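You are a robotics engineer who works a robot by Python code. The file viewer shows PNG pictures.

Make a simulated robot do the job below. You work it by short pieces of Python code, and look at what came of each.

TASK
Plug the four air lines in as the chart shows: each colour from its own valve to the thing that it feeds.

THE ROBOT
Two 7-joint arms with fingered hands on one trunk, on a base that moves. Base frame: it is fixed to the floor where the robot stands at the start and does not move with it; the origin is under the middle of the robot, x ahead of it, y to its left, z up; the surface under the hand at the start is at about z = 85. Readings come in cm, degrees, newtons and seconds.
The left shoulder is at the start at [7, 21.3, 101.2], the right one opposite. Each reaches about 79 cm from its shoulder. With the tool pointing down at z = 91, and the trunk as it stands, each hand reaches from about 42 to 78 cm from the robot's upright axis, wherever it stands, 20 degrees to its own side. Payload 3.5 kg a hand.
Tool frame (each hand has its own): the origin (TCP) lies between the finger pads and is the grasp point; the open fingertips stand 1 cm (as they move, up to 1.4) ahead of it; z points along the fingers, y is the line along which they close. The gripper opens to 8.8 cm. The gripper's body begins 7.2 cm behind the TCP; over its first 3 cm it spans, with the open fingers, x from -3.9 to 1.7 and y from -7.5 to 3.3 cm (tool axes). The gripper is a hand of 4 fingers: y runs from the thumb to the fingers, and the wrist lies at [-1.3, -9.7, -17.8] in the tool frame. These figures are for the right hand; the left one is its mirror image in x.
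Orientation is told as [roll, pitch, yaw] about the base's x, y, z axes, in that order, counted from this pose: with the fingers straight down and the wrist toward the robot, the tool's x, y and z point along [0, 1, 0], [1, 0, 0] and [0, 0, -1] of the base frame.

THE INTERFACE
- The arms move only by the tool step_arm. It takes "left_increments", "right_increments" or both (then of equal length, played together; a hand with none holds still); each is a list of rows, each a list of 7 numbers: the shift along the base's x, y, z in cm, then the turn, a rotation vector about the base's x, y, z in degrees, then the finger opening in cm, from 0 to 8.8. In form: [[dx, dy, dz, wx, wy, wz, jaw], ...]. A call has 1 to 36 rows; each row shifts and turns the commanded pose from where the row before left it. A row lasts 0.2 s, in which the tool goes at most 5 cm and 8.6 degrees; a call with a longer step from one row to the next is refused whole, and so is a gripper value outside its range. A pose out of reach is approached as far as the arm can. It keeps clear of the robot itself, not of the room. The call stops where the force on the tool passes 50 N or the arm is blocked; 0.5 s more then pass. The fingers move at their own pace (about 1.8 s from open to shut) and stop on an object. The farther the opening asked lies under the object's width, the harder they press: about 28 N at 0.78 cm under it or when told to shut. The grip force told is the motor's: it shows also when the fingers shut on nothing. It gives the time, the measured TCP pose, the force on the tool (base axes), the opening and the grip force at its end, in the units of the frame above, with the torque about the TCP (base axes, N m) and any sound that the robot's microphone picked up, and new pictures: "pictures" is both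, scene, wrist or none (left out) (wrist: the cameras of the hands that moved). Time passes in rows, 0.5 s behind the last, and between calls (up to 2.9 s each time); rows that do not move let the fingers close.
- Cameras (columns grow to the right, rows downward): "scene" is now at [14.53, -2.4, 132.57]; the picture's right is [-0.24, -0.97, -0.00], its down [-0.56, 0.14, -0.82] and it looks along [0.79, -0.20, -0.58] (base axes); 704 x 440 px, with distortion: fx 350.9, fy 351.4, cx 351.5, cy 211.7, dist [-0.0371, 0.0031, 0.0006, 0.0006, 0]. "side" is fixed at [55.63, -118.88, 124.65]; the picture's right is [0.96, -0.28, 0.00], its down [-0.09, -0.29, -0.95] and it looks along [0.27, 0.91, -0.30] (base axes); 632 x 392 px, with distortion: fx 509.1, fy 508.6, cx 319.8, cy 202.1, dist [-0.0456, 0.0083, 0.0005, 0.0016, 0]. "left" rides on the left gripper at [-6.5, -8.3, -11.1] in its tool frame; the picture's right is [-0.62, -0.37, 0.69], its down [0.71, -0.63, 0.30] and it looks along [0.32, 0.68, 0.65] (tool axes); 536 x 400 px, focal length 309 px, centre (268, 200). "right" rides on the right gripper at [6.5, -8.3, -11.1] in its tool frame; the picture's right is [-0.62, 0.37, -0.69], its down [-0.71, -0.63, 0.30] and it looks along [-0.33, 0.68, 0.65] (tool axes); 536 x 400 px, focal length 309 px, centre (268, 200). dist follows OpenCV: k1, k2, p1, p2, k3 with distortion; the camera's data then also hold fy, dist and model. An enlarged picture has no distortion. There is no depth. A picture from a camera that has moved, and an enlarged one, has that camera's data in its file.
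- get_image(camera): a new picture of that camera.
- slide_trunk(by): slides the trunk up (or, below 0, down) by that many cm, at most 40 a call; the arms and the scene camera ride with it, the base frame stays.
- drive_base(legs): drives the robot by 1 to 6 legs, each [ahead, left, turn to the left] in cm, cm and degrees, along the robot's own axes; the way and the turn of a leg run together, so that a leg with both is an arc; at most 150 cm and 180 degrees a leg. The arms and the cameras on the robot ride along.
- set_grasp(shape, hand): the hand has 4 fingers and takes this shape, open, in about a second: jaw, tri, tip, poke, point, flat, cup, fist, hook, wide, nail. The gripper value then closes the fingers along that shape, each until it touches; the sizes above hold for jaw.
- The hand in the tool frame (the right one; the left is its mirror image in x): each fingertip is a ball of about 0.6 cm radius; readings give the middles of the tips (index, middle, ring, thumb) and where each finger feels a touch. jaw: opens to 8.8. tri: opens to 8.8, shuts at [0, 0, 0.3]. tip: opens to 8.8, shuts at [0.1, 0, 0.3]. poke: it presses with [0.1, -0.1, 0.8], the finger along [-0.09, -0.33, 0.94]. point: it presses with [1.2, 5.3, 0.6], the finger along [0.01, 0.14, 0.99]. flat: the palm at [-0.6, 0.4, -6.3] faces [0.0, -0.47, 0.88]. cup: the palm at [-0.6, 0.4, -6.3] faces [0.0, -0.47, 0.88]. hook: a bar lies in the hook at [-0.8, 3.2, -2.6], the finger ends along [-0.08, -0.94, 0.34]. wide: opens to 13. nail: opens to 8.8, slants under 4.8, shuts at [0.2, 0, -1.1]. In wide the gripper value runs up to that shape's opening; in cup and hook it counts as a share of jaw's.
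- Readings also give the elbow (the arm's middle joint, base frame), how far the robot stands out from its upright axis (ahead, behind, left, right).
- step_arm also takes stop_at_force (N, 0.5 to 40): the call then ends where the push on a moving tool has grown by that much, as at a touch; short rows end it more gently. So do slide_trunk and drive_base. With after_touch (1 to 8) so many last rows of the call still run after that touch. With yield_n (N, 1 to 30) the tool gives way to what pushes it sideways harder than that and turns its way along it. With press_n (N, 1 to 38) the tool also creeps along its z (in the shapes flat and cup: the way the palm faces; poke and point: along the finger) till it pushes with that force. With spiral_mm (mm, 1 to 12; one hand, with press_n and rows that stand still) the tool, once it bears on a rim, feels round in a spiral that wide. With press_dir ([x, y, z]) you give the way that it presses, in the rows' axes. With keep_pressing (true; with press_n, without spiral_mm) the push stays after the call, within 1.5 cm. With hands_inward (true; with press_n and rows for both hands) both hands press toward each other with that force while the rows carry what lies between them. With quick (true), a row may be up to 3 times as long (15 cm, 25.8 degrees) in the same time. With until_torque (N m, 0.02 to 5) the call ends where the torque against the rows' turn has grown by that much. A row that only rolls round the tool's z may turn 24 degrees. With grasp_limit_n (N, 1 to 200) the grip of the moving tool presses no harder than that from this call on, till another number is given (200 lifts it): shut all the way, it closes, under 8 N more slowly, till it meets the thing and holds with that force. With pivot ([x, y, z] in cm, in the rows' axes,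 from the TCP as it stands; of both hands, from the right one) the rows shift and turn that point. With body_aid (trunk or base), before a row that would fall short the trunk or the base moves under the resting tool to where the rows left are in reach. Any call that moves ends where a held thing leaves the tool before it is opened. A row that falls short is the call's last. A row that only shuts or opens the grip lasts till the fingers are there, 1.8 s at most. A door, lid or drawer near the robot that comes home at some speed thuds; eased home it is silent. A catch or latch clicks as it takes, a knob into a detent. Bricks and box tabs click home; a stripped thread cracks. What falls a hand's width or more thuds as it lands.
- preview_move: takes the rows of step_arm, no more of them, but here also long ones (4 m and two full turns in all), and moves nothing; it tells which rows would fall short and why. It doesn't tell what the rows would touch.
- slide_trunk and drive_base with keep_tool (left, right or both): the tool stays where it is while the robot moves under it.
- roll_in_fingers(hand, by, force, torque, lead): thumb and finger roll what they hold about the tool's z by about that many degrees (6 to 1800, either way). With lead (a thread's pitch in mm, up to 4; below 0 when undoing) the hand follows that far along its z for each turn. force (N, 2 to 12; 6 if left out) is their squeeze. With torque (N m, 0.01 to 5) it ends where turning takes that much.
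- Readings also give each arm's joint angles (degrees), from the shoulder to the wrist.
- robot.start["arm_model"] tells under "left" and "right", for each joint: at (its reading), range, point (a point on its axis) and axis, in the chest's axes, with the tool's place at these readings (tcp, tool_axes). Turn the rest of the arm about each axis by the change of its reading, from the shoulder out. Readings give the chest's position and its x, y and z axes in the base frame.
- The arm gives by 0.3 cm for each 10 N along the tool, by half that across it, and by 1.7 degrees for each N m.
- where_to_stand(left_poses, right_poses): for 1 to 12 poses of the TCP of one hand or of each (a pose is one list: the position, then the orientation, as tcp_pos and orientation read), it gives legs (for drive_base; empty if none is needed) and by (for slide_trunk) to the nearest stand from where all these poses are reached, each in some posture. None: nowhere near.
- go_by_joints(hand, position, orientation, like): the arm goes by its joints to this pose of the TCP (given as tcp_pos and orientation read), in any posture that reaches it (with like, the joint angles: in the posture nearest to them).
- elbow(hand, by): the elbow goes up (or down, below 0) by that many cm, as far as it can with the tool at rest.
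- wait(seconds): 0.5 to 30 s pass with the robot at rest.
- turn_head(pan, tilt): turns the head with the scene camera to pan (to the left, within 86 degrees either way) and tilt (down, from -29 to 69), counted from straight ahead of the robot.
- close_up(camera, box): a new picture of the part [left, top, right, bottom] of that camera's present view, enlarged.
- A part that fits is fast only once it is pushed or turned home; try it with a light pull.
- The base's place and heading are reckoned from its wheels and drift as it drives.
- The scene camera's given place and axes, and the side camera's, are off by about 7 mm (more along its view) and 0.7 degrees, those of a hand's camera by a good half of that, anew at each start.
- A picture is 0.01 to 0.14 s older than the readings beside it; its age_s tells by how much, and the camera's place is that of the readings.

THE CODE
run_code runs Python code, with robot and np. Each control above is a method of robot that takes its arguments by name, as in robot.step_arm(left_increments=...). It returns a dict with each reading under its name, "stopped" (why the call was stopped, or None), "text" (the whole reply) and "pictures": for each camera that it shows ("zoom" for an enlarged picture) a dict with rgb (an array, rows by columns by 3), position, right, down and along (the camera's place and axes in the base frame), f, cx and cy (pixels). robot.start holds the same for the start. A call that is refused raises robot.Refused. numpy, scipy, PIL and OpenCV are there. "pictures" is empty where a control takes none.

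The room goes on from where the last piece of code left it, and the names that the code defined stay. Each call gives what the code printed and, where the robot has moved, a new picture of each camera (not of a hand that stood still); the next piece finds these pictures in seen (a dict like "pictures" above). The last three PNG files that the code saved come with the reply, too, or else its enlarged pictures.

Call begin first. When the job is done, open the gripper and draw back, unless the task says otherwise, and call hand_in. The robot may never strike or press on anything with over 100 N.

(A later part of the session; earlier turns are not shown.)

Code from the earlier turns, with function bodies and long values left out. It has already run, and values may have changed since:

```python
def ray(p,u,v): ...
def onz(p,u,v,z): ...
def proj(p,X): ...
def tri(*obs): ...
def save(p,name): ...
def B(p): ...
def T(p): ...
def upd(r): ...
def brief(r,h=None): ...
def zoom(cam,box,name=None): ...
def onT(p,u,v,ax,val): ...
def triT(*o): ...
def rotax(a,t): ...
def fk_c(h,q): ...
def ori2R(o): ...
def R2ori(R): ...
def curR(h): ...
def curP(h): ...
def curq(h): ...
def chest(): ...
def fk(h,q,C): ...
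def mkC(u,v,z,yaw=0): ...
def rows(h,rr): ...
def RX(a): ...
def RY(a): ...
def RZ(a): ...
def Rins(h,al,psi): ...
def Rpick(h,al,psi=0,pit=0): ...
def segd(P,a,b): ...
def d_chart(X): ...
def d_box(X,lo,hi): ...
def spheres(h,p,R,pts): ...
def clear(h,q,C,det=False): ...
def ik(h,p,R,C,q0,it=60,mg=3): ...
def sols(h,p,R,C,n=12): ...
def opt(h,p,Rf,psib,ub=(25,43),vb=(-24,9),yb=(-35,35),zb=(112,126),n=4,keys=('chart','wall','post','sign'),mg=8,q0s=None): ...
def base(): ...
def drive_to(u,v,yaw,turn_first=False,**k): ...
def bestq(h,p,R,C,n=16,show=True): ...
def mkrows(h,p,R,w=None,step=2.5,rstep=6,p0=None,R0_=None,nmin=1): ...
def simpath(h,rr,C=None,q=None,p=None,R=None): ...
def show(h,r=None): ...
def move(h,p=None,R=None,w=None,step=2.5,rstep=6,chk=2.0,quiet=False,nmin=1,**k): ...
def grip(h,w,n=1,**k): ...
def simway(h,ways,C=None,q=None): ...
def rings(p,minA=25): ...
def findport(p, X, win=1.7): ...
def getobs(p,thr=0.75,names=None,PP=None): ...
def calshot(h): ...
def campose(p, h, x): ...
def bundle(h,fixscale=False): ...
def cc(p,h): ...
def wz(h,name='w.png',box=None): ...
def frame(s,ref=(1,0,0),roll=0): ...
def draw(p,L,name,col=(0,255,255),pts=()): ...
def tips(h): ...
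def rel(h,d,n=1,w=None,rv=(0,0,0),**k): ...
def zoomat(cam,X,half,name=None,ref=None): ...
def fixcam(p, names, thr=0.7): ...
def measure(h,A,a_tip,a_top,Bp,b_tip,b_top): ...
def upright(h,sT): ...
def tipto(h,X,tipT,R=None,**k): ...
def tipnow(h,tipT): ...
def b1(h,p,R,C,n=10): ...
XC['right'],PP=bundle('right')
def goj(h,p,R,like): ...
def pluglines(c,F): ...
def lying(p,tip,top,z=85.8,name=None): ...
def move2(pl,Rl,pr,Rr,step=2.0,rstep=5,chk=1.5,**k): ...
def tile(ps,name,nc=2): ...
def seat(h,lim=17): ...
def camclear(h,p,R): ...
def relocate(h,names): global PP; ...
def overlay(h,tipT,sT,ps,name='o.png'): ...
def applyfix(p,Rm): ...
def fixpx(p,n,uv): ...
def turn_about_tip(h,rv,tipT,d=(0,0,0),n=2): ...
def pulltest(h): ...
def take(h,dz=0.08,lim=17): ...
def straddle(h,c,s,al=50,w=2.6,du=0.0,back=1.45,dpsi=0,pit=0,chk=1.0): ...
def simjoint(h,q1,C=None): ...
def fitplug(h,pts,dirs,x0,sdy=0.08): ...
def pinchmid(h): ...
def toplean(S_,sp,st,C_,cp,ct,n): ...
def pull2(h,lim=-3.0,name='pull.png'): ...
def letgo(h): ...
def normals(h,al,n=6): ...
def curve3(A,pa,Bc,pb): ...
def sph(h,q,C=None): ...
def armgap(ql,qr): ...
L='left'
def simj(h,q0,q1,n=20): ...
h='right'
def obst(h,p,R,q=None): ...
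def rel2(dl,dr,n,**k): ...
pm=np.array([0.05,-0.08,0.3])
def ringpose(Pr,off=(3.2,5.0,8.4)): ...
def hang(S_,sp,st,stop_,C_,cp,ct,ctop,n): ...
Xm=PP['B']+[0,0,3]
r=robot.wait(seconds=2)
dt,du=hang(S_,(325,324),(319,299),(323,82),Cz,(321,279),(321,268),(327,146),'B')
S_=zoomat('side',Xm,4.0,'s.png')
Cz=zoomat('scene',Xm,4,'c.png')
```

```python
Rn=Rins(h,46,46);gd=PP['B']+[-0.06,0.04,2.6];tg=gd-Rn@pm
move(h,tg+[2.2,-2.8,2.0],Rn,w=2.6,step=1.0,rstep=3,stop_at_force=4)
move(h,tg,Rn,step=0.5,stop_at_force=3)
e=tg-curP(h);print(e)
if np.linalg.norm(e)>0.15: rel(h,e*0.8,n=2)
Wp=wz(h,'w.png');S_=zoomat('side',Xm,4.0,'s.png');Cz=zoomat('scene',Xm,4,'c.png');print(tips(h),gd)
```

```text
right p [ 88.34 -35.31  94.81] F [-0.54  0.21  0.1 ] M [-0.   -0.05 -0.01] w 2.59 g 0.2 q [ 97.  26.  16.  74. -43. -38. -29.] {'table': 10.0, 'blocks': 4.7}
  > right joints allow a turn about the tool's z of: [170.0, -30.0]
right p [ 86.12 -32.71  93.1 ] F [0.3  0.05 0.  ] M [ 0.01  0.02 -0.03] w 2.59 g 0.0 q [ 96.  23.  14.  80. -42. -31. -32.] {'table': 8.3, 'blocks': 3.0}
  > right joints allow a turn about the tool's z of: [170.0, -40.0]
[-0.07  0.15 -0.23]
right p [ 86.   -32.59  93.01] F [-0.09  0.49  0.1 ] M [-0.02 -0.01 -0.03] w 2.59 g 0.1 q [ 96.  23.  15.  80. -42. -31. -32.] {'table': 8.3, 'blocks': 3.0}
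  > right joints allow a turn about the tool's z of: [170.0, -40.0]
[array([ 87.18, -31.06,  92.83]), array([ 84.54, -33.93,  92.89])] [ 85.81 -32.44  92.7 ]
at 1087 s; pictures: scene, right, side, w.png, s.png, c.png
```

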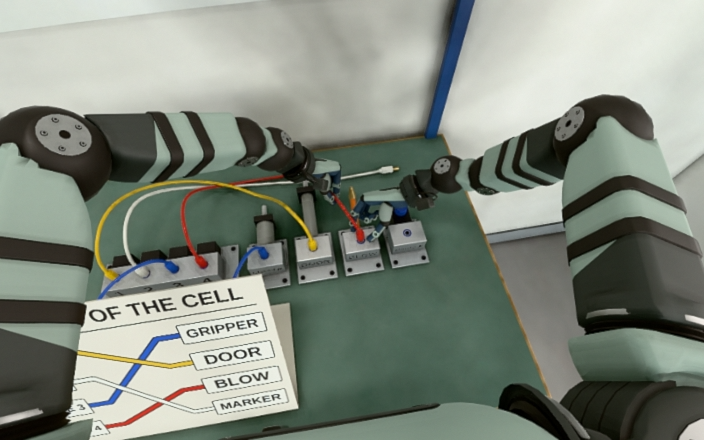

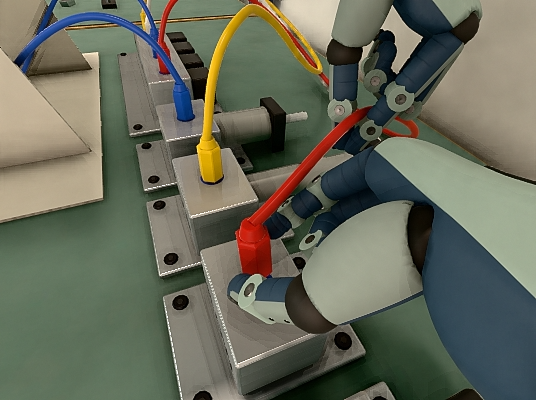

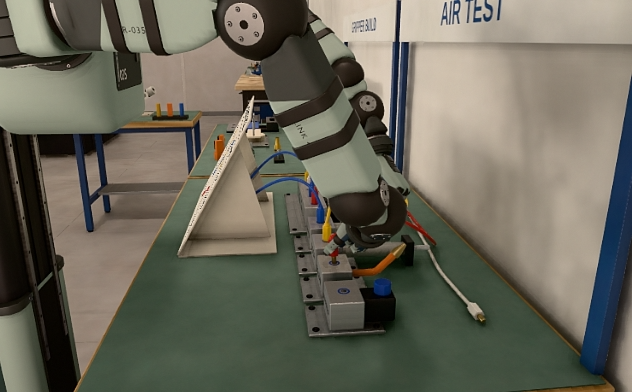

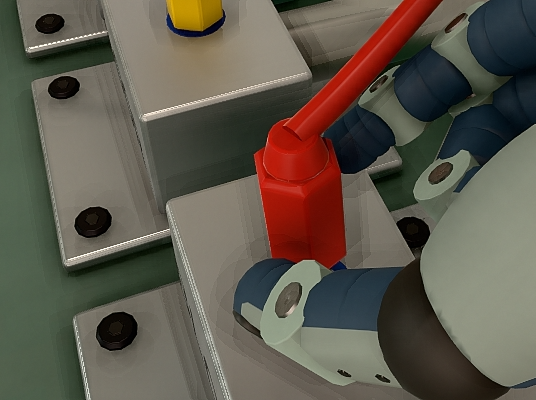

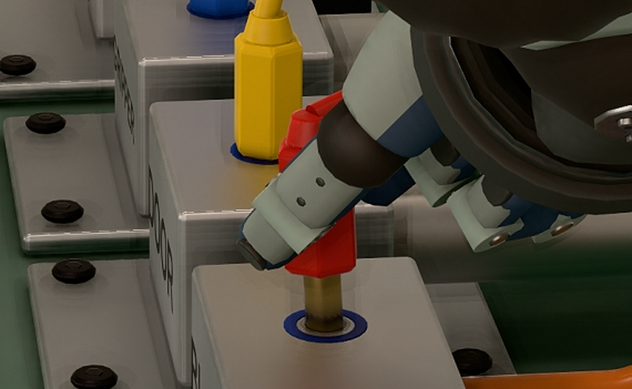

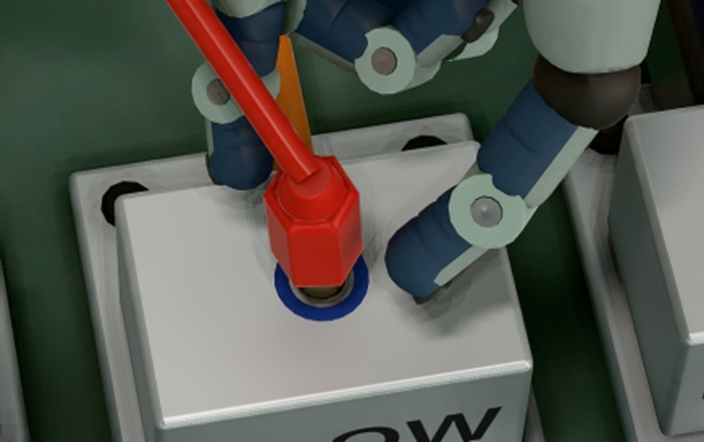

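```python
rel(h,[-0.2,0.2,-0.08],n=2)
r=grip(h,1.7,2,grasp_limit_n=15)
r=grip(h,0,3,grasp_limit_n=15);show(h,r);normals(h,46,3)
Wp=wz(h,'w.png');S_=zoomat('side',Xm,4.0,'s.png');Cz=zoomat('scene',Xm,4,'c.png');print(curP(h)+curR(h)@pinchmid(h),PP['B'])
```

```text
right p [ 85.92 -32.21  92.84] F [-0.08 -0.12  0.3 ] M [-0.03  0.01 -0.02] w 2.59 g 0.0 q [ 96.  23.  15.  81. -42. -30. -32.] {'table': 8.2, 'blocks': 2.9}
  > right joints allow a turn about the tool's z of: [170.0, -40.0]
right p [ 85.97 -32.14  92.93] F [4.24 1.86 0.1 ] M [-0.04  0.13 -0.05] w 1.26 g 15.3 q [ 96.  23.  15.  80. -42. -30. -32.] {'table': 8.2, 'blocks': 2.9}
  > left_mean force: [-1.19, -0.3, -0.19]
  > right_mean force: [0.85, -0.28, 0.01]
  > right_touch: [[0.85, 0.69, 0.21], -, -, [-0.03, -0.49, 0.18]]
  > right joints allow a turn about the tool's z of: [170.0, -40.0]
[[ 0.88  0.71  0.22]
 [-0.21 -0.32  0.  ]
 [ 1.18  0.86  0.28]
 [-0.49 -0.54 -0.11]] g 15.1 w 1.21
outward comps -0.24924237125648824 0.2690006659627109 sep 1.0266666666666666
[ 85.91 -31.82  93.08] [ 85.87 -32.48  90.1 ]
at 1092 s; pictures: scene, right, side, w.png, s.png, c.png
```

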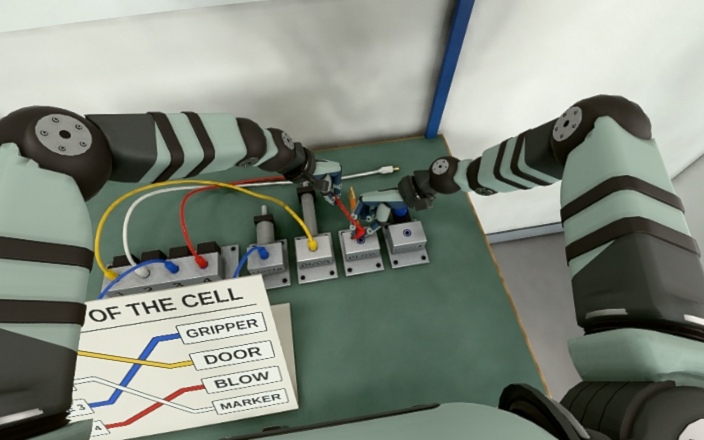

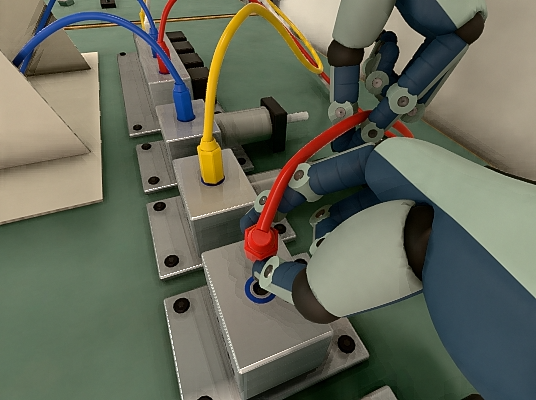

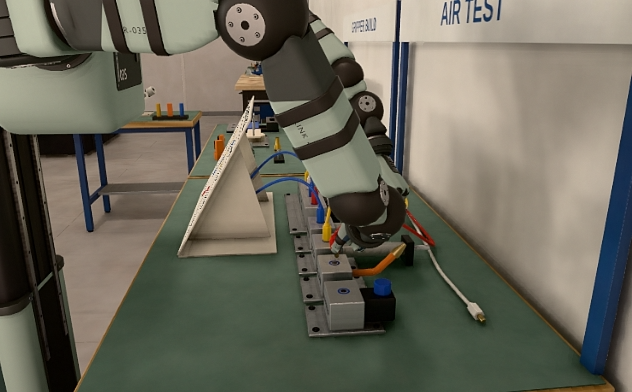

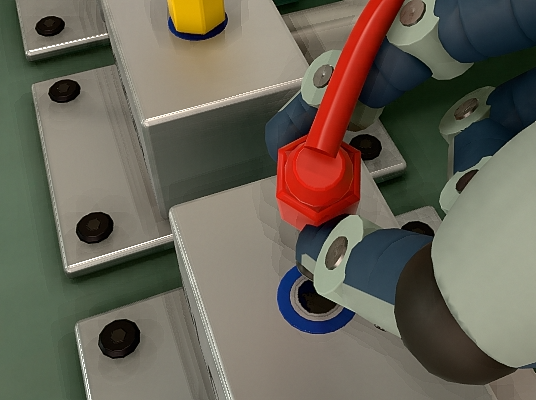

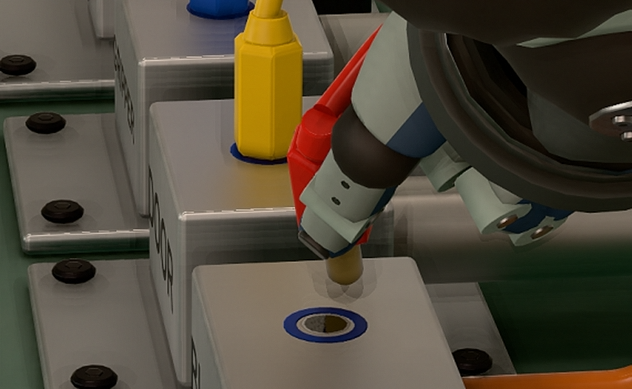

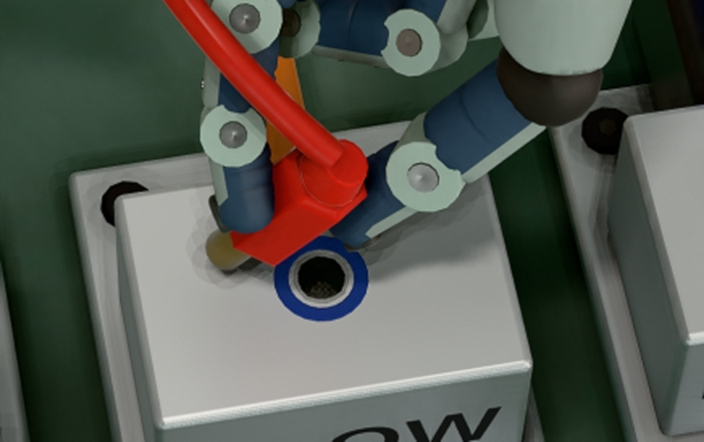

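```python
rel(L,[-0.1,-0.4,2.6],n=6,stop_at_force=4)
for w in (1.6,2.2,3.2): r=grip(h,w,2,grasp_limit_n=6)
rel(h,[2.2,-2.8,2.2],n=6,stop_at_force=4)
r=robot.wait(seconds=3);upd(r);show(L)
Wp=wz(h,'w.png',[130,150,290,310]);S_=zoomat('side',Xm,4.0,'s.png');Cz=zoomat('scene',Xm,4,'c.png')
```

```text
left p [ 93.08 -28.56  97.57] F [-3.51 -0.82 -1.7 ] M [ 0.01 -0.08  0.01] w 0.0 g 4.2 q [106.   7.  44.  80.  16. -15. -37.] {'blocks': 9.3}
  > right_touch: [[0.91, 0.74, 0.22], -, -, [-0.17, -0.33, 0.01]]
  > left joints allow a turn about the tool's z of: [60.0, -70.0]
right p [ 88.05 -35.14  95.02] F [ 0.01  0.51 -1.4 ] M [ 0.    0.   -0.02] w 3.18 g 0.0 q [ 98.  26.  15.  76. -43. -37. -29.] {'table': 10.3, 'blocks': 5.0}
  > right joints allow a turn about the tool's z of: [170.0, -30.0]
left p [ 93.29 -28.52  97.84] F [ 0.3  -0.56  0.1 ] M [ 0.01 -0.02  0.  ] w 0.0 g 5.6 q [106.   7.  44.  80.  16. -16. -37.] {'blocks': 9.5}
at 1102 s; pictures: scene, right, left, side, w.png, s.png, c.png
```

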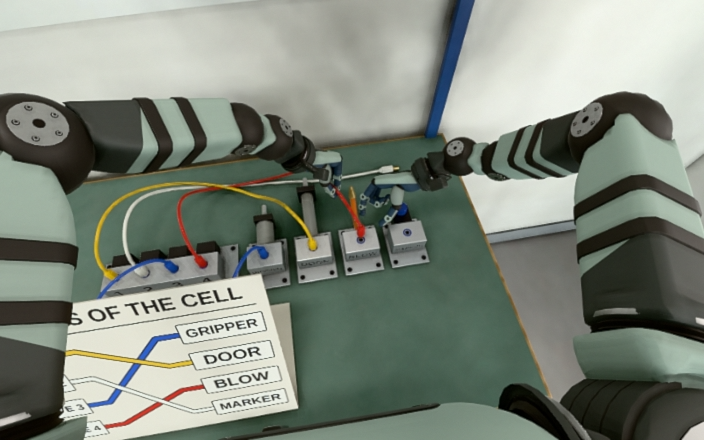

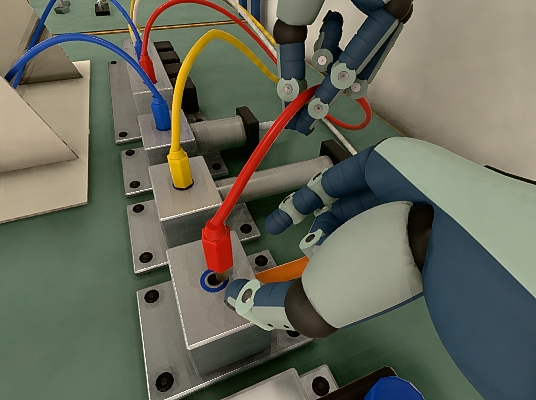

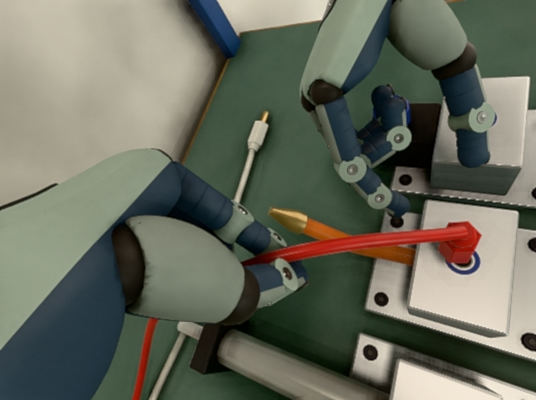

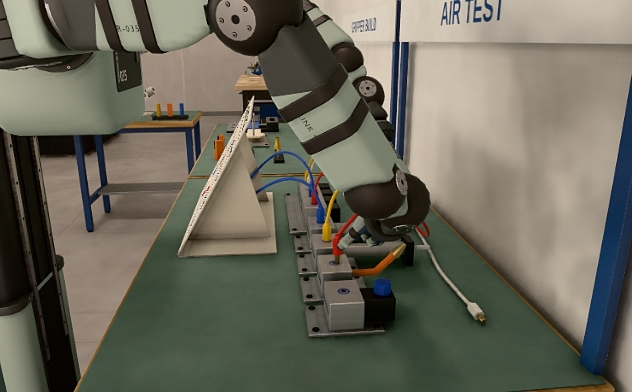

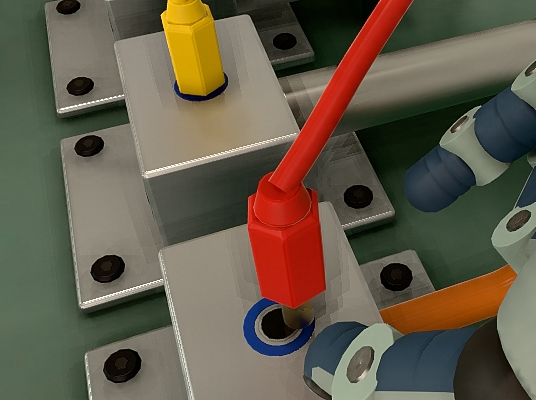

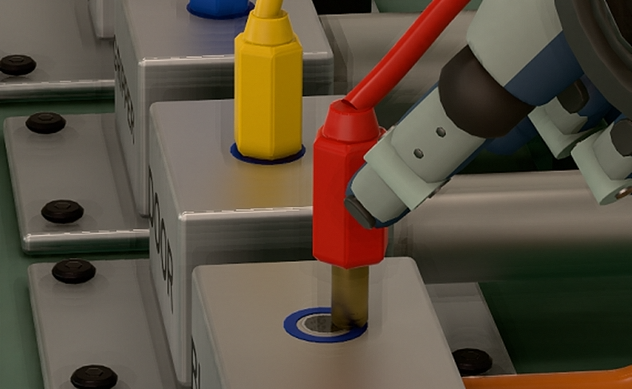

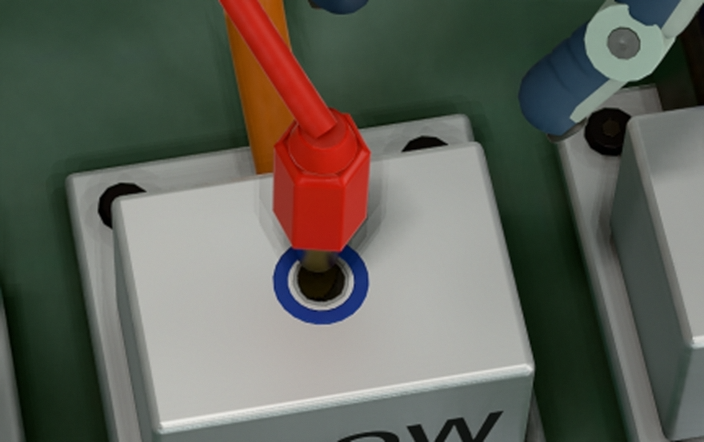

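```python
rel(L,[0,0,0.7],n=3)
rel(L,[-0.55,-0.05,0],n=3)
r=robot.wait(seconds=2);upd(r)
Wp=wz(h,'w.png',[160,200,270,310]);S_=zoomat('side',Xm,4.0,'s.png');Cz=zoomat('scene',Xm,4,'c.png')
```

```text
left p [ 93.23 -28.59  98.43] F [ 0.68 -0.39 -0.7 ] M [-0.01 -0.02  0.  ] w 0.0 g 5.2 q [107.   7.  45.  81.  16. -16. -36.] {'blocks': 10.2}
  > left joints allow a turn about the tool's z of: [70.0, -70.0]
left p [ 92.97 -28.71  98.52] F [-0.84  0.16 -0.6 ] M [-0.01 -0.01  0.  ] w 0.0 g 4.9 q [108.   7.  45.  82.  17. -15. -36.] {'blocks': 10.0}
  > left joints allow a turn about the tool's z of: [70.0, -70.0]
at 1106 s; pictures: scene, left, side, w.png, s.png, c.png
```

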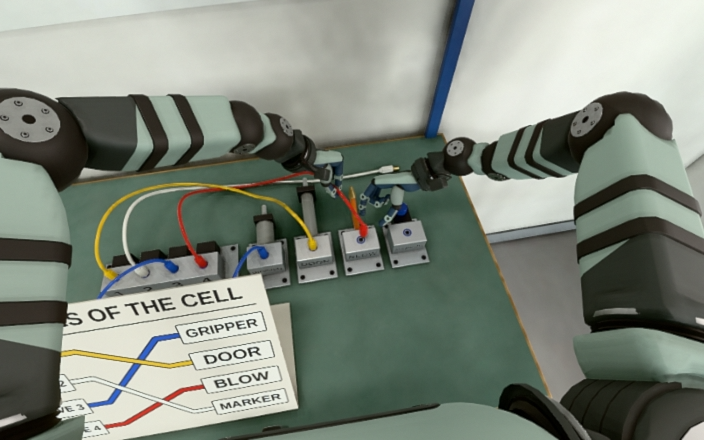

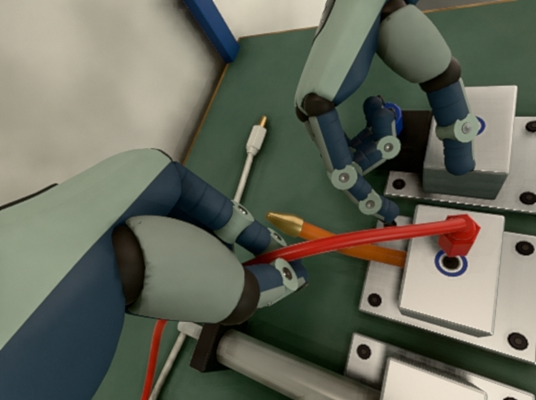

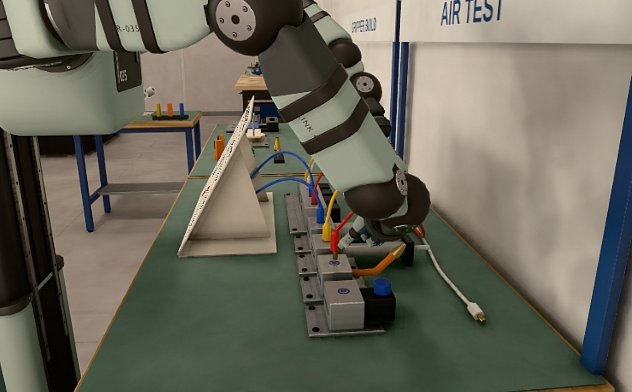

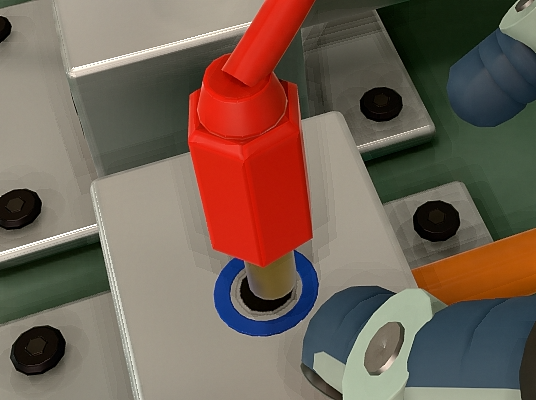

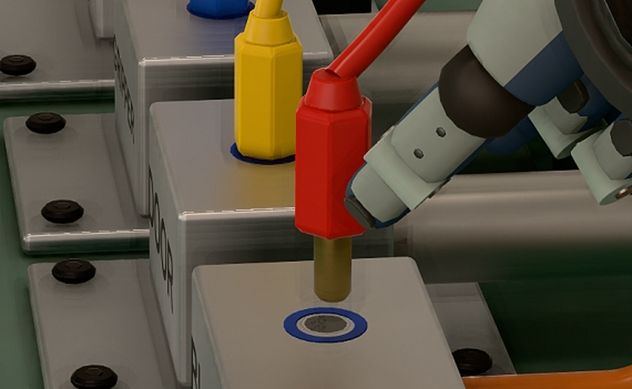

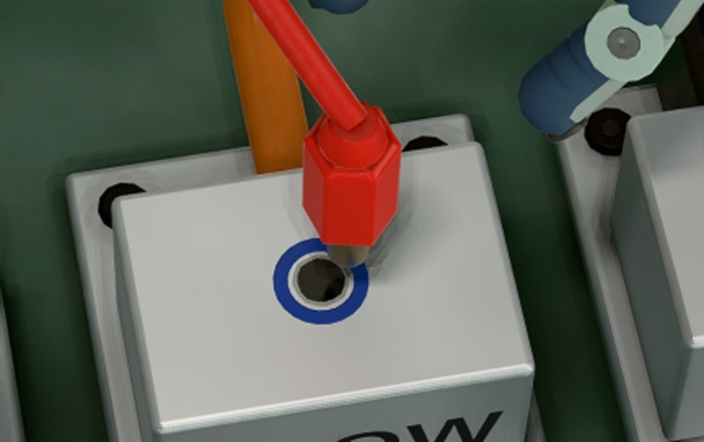

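```python
dt,du=hang(S_,(325,324),(332,296),(335,77),Cz,(321,281),(348,250),(355,124),'B')
rel(L,[-dt[0],-dt[1],0.45-dt[2]],n=5)
r=robot.wait(seconds=2);upd(r)
Wp=wz(h,'w.png',[160,200,270,310]);S_=zoomat('side',Xm,4.0,'s.png');Cz=zoomat('scene',Xm,4,'c.png')
```

```text
tip-port [ 0.09 -0.51  0.87] [0.02, 0.02] top-port [ 0.1  -0.46  5.69] [0.0, 0.0] len 4.82
left p [ 92.7  -28.09  97.98] F [-0.03  0.2  -0.6 ] M [-0.01 -0.   -0.01] w 0.0 g 4.8 q [107.   8.  44.  83.  16. -14. -36.] {'blocks': 9.5}
  > left joints allow a turn about the tool's z of: [70.0, -80.0]
at 1111 s; pictures: scene, left, side, w.png, s.png, c.png
```

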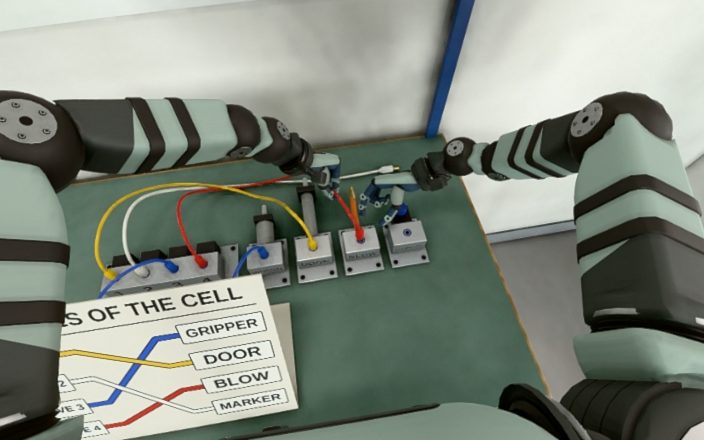

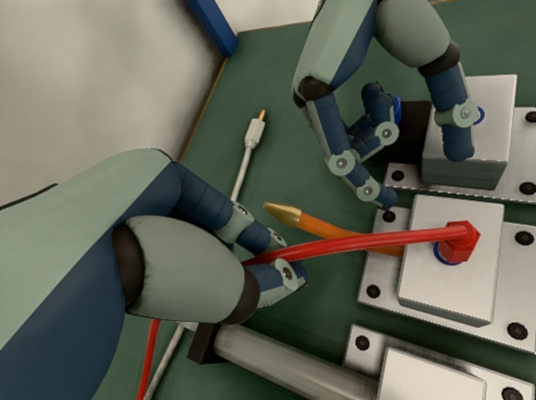

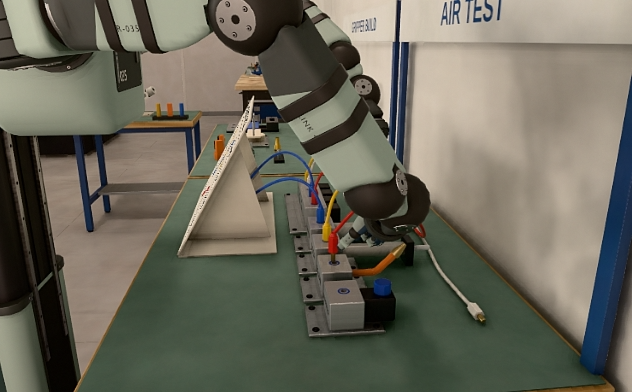

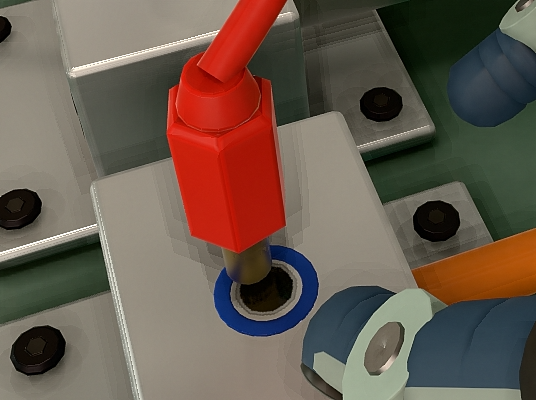

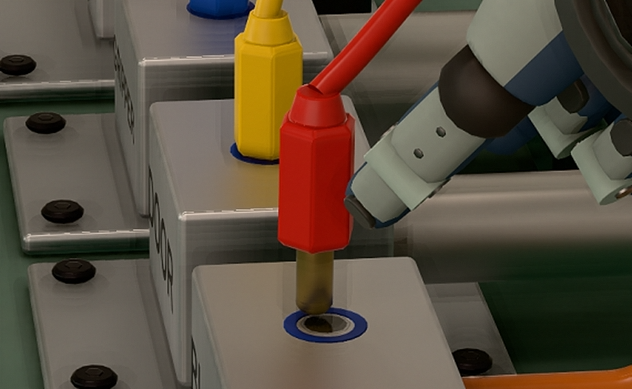

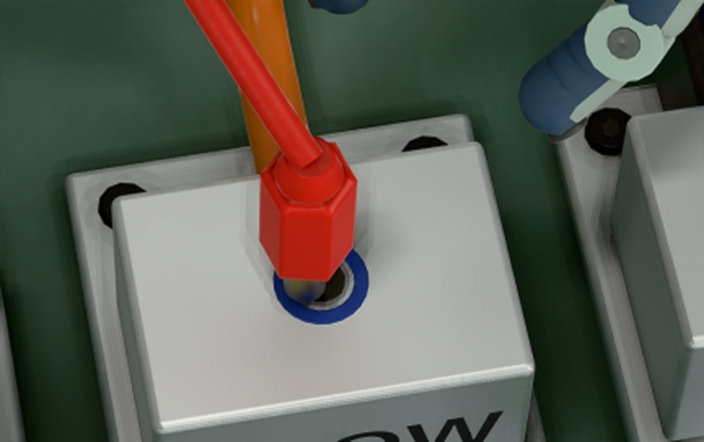

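```python
dt,du=hang(S_,(325,324),(314,307),(318,93),Cz,(321,281),(303,285),(308,160),'B')
p0=curP(L).copy();rel(L,[-dt[0],-dt[1]*0.9,0.05],n=3);print(curP(L)-p0)
r=robot.wait(seconds=2);upd(r)
Wp=wz(h,'w.png',[160,200,270,310]);S_=zoomat('side',Xm,4.0,'s.png');Cz=zoomat('scene',Xm,4,'c.png')
```

```text
tip-port [-0.17  0.37  0.24] [0.02, 0.02] top-port [-0.12  0.4   5.03] [0.01, 0.01] len 4.79
left p [ 92.91 -28.37  97.96] F [-0.42  0.64 -0.1 ] M [ 0.   -0.02  0.03] w 0.0 g 4.8 q [107.   8.  44.  82.  16. -15. -36.] {'blocks': 9.5}
  > left joints allow a turn about the tool's z of: [70.0, -70.0]
[ 0.22 -0.27 -0.03]
at 1114 s; pictures: scene, left, side, w.png, s.png, c.png
```

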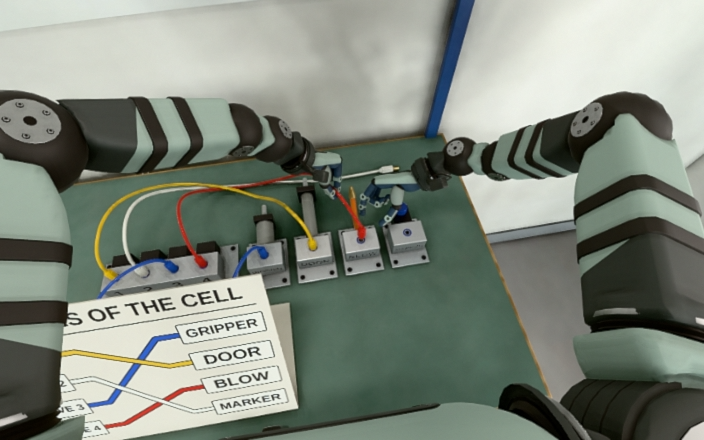

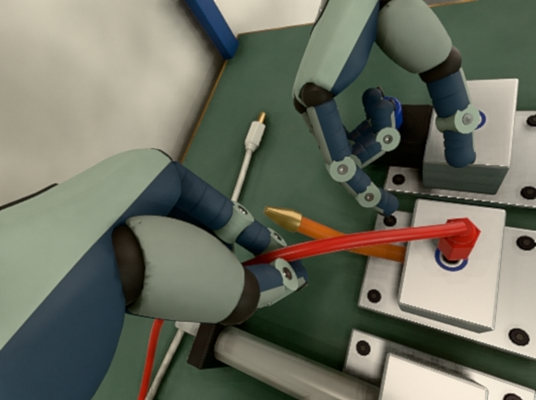

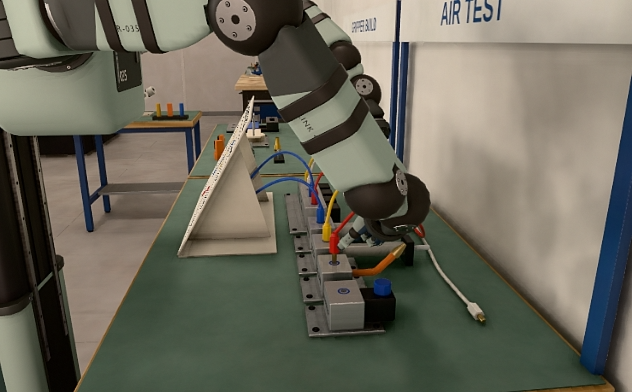

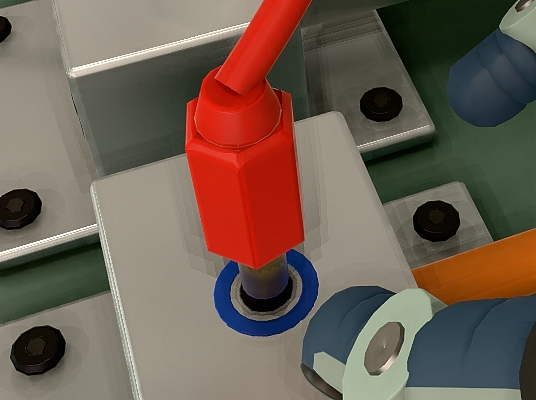

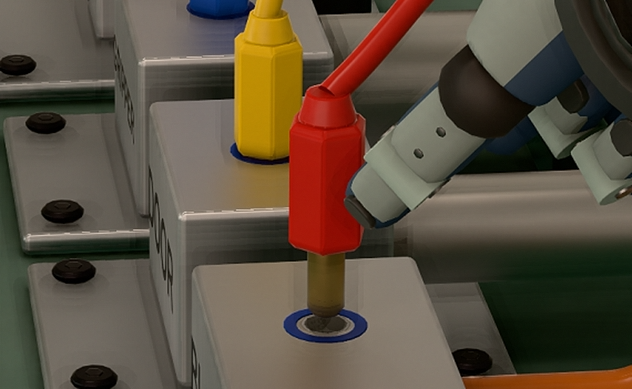

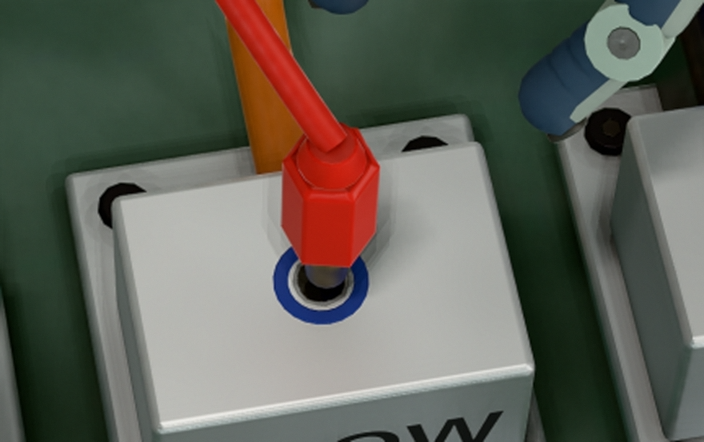

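```python
rel(L,[0,0.05,-0.6],n=4)
rel(L,[0.1,0.15,-0.8],n=5)
r=robot.wait(seconds=1);upd(r)
Wp=wz(h,'w.png',[160,200,270,310]);S_=zoomat('side',Xm,4.0,'s.png');Cz=zoomat('scene',Xm,4,'c.png')
```

```text
left p [ 92.94 -28.33  97.51] F [-0.74 -0.43 -0.3 ] M [0.02 0.01 0.01] w 0.0 g 4.3 q [106.   7.  44.  82.  16. -15. -36.] {'chart': 11.9, 'blocks': 9.2}
  > left joints allow a turn about the tool's z of: [70.0, -70.0]
left p [ 92.95 -28.14  96.63] F [ 0.39 -1.05 -0.3 ] M [-0.01 -0.02 -0.02] w 0.0 g 5.0 q [105.   7.  44.  81.  15. -14. -37.] {'chart': 11.5, 'blocks': 8.4}
  > left joints allow a turn about the tool's z of: [70.0, -70.0]
at 1117 s; pictures: scene, left, side, w.png, s.png, c.png
```

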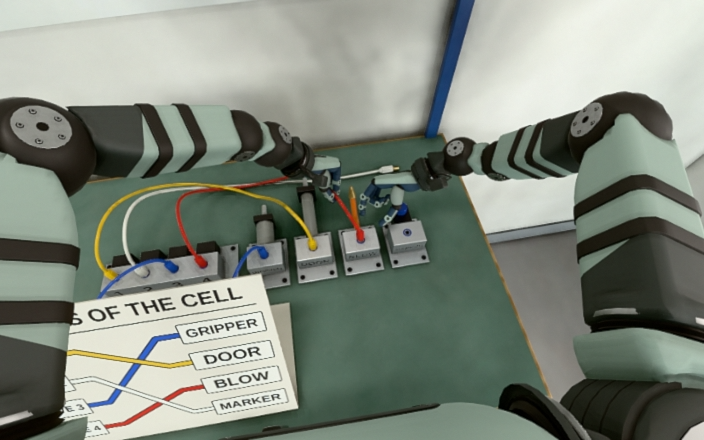

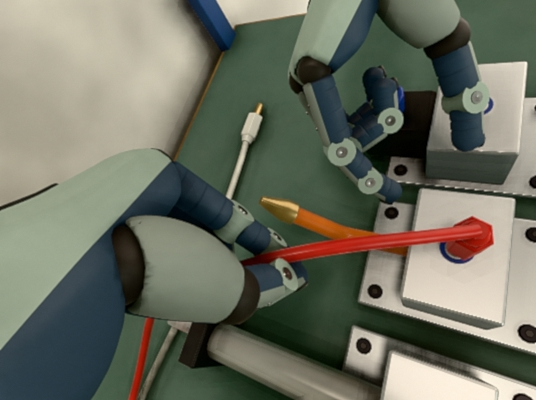

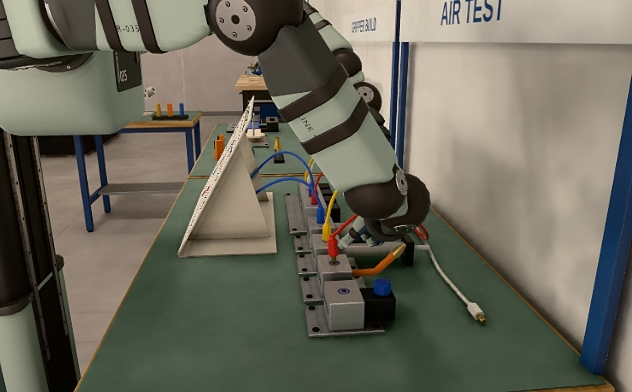

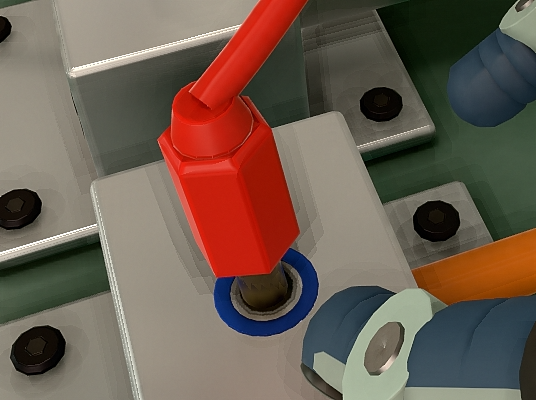

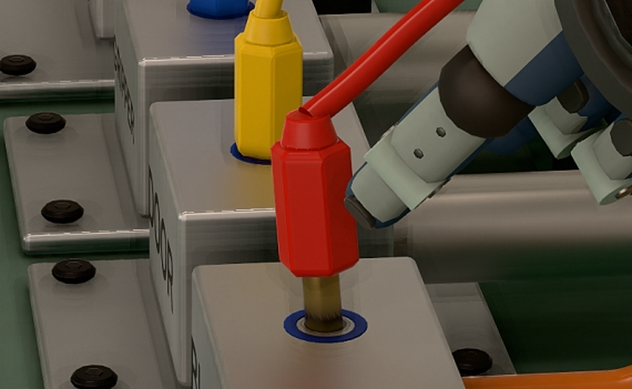

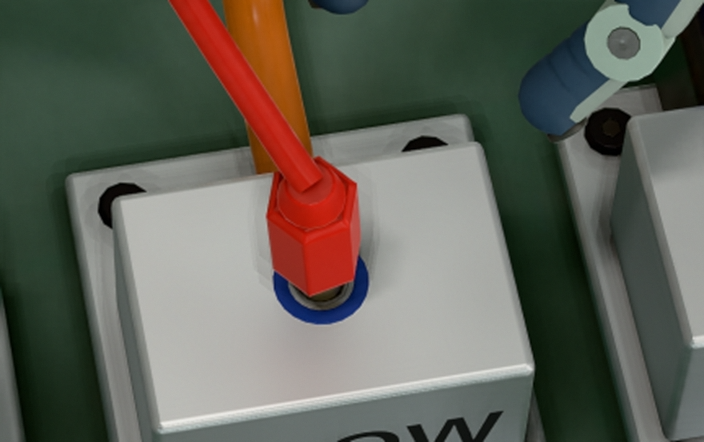

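```python
rel(L,[0.3,-0.12,0],n=3)
r=robot.wait(seconds=1);upd(r)
Wp=wz(h,'w.png',[160,200,270,310]);S_=zoomat('side',Xm,4.0,'s.png');Cz=zoomat('scene',Xm,4,'c.png')
```

```text
left p [ 93.24 -28.27  96.63] F [ 0.   -0.61  0.8 ] M [-0.02 -0.   -0.02] w 0.0 g 4.7 q [105.   7.  44.  80.  15. -15. -37.] {'chart': 11.6, 'blocks': 8.5}
  > left joints allow a turn about the tool's z of: [60.0, -70.0]
at 1119 s; pictures: scene, side, w.png, s.png, c.png
```

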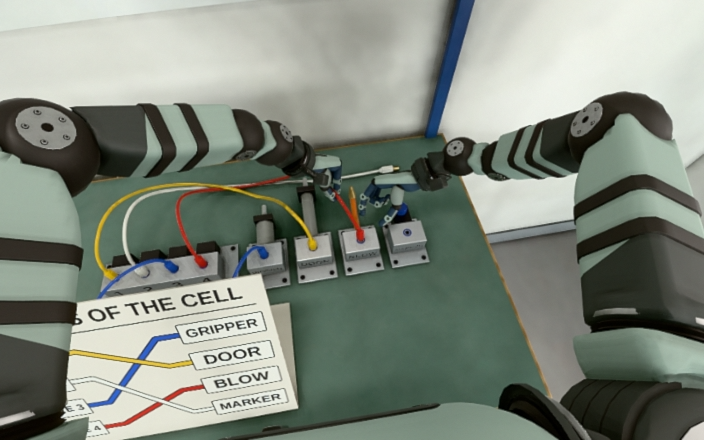

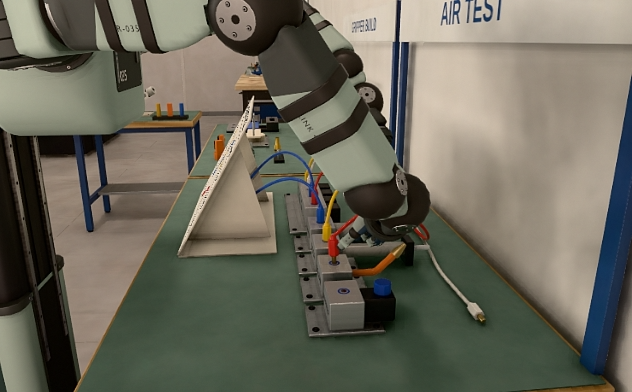

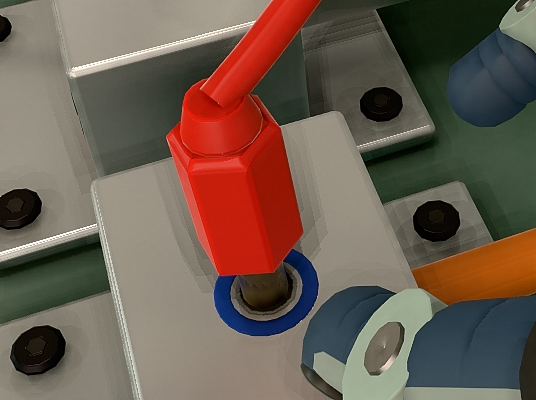

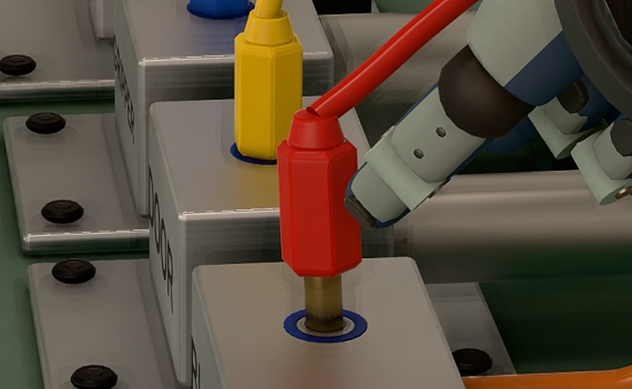

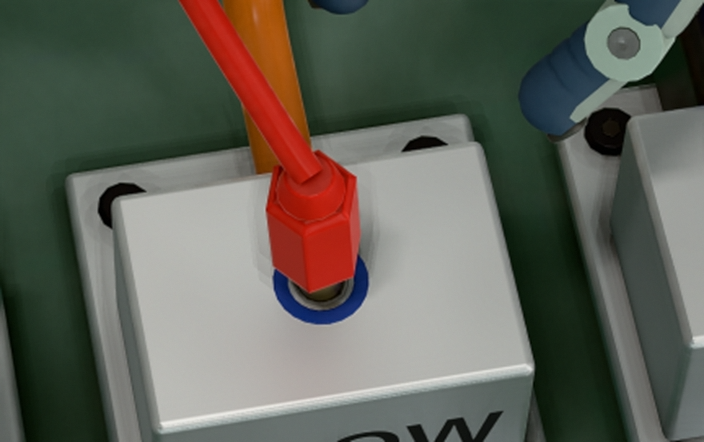

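```python
print(curP('left'),curP('right'))
```

```text
[ 93.23 -28.27  96.61] [ 88.04 -35.17  95.01]
at 1119 s; pictures: none, as the robot has not moved
```

```python
S_=zoomat('scene',PP['B']+[0,0,3],4.0,'s.png');C_=zoomat('side',PP['B']+[0,0,3],4.0,'c.png')
p=robot.get_image(camera='right')['pictures']['right']
from PIL import Image
Image.fromarray(p['rgb']).save('r.png')
for ps in (46,55,60,66):
  for al in (46,52):
    R=Rins(h,al,ps);pp=PP['B']+[-0.12,0.15,2.6]-R@pm
    q,e=ik(h,pp,R,chest(),curq(h))
    print(ps,al,obst(h,pp,R),armgap(curq('left'),q),np.round(q))
```

```text
46 46 {'e': 0, 'nozzle': (5.0, 18), 'knob': (3.6, 14), 'cyl': (8.8, 20), 'blk': (2.9, 21), 'table': (8.0, 21)} (4.6, (np.int64(20), np.int64(18))) [ 96.  23.  15.  79. -42. -31. -32.]
46 52 {'e': 0, 'nozzle': (4.6, 18), 'knob': (2.5, 14), 'cyl': (8.8, 20), 'blk': (2.5, 21), 'table': (7.5, 21)} (4.8, (np.int64(20), np.int64(18))) [ 90.  25.  20.  73. -44. -38. -27.]
55 46 {'e': 0, 'nozzle': (4.5, 18), 'knob': (3.3, 14), 'cyl': (8.3, 20), 'blk': (3.0, 21), 'table': (8.0, 21)} (3.9, (np.int64(20), np.int64(18))) [ 93.  20.  17.  71. -44. -42. -31.]
55 52 {'e': 0, 'nozzle': (4.0, 18), 'knob': (2.2, 14), 'cyl': (8.3, 20), 'blk': (2.6, 21), 'table': (7.5, 21)} (4.0, (np.int64(20), np.int64(18))) [ 86.  22.  23.  63. -46. -49. -26.]
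60 46 {'e': 0, 'nozzle': (4.3, 18), 'knob': (3.3, 14), 'cyl': (8.1, 20), 'blk': (3.0, 21), 'table': (8.0, 21)} (3.5, (np.int64(20), np.int64(18))) [ 91.  19.  19.  65. -45. -48. -31.]
60 52 {'e': 0, 'nozzle': (3.8, 18), 'knob': (2.2, 14), 'cyl': (8.0, 20), 'blk': (2.6, 21), 'table': (7.5, 21)} (3.6, (np.int64(20), np.int64(18))) [ 84.  21.  26.  57. -47. -56. -25.]
66 46 {'e': 0, 'nozzle': (4.2, 18), 'knob': (3.4, 14), 'cyl': (7.8, 20), 'blk': (3.0, 21), 'table': (8.0, 21)} (3.2, (np.int64(20), np.int64(18))) [ 88.  18.  21.  59. -46. -55. -31.]
66 52 {'e': 0, 'nozzle': (3.6, 18), 'knob': (2.4, 14), 'cyl': (7.7, 20), 'blk': (2.6, 21), 'table': (7.5, 21)} (3.3, (np.int64(20), np.int64(18))) [ 80.  19.  30.  49. -47. -66. -25.]
at 1119 s; pictures: s.png, c.png, r.png
```

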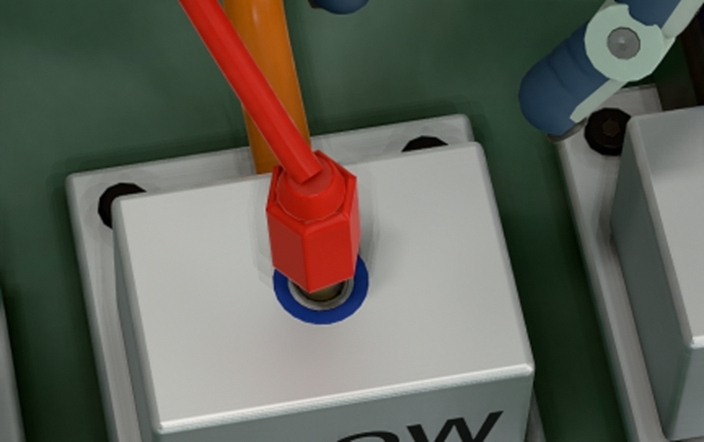

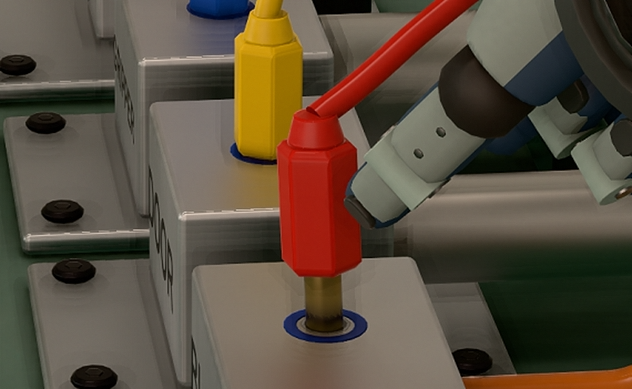

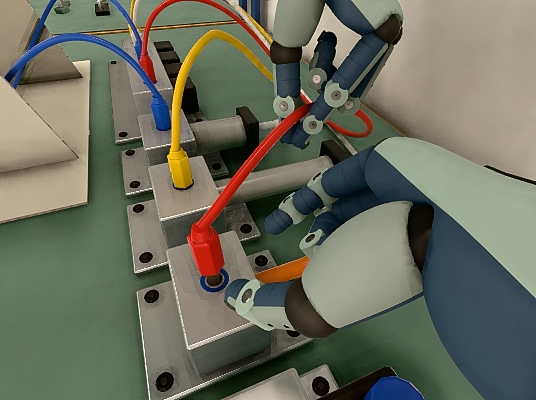

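```python
R=Rins(h,46,60);pp=PP['B']+[-0.1,0.12,2.65]-R@pm
move(h,pp-3.0*R[:,2]+[0,0,0.3],R,w=3.2,step=0.8,rstep=3,stop_at_force=4)
move(h,pp-1.2*R[:,2],R,step=0.4,stop_at_force=3)
S_=zoomat('scene',PP['B']+[0,0,3],4.0,'s.png');C_=zoomat('side',PP['B']+[0,0,3],4.0,'c.png');wz(h,'w.png')
print(tips(h))
```

```text
right p [ 87.94 -33.43  95.34] F [-0.12  0.08  0.4 ] M [-0.   -0.03  0.01] w 3.18 g 0.1 q [ 92.  21.  21.  63. -45. -53. -28.] {'table': 10.5, 'blocks': 5.2}
  > right joints allow a turn about the tool's z of: [170.0, -20.0]
right p [ 86.78 -32.78  93.57] F [0.11 1.14 0.  ] M [ 0.02 -0.03  0.02] w 3.18 g 0.1 q [ 91.  20.  19.  64. -45. -50. -30.] {'table': 8.8, 'blocks': 3.5}
  > right joints allow a turn about the tool's z of: [150.0, -20.0]
[array([ 87.69, -30.78,  93.35]), array([ 85.55, -34.68,  93.4 ])]
at 1122 s; pictures: scene, right, side, s.png, c.png, w.png
```

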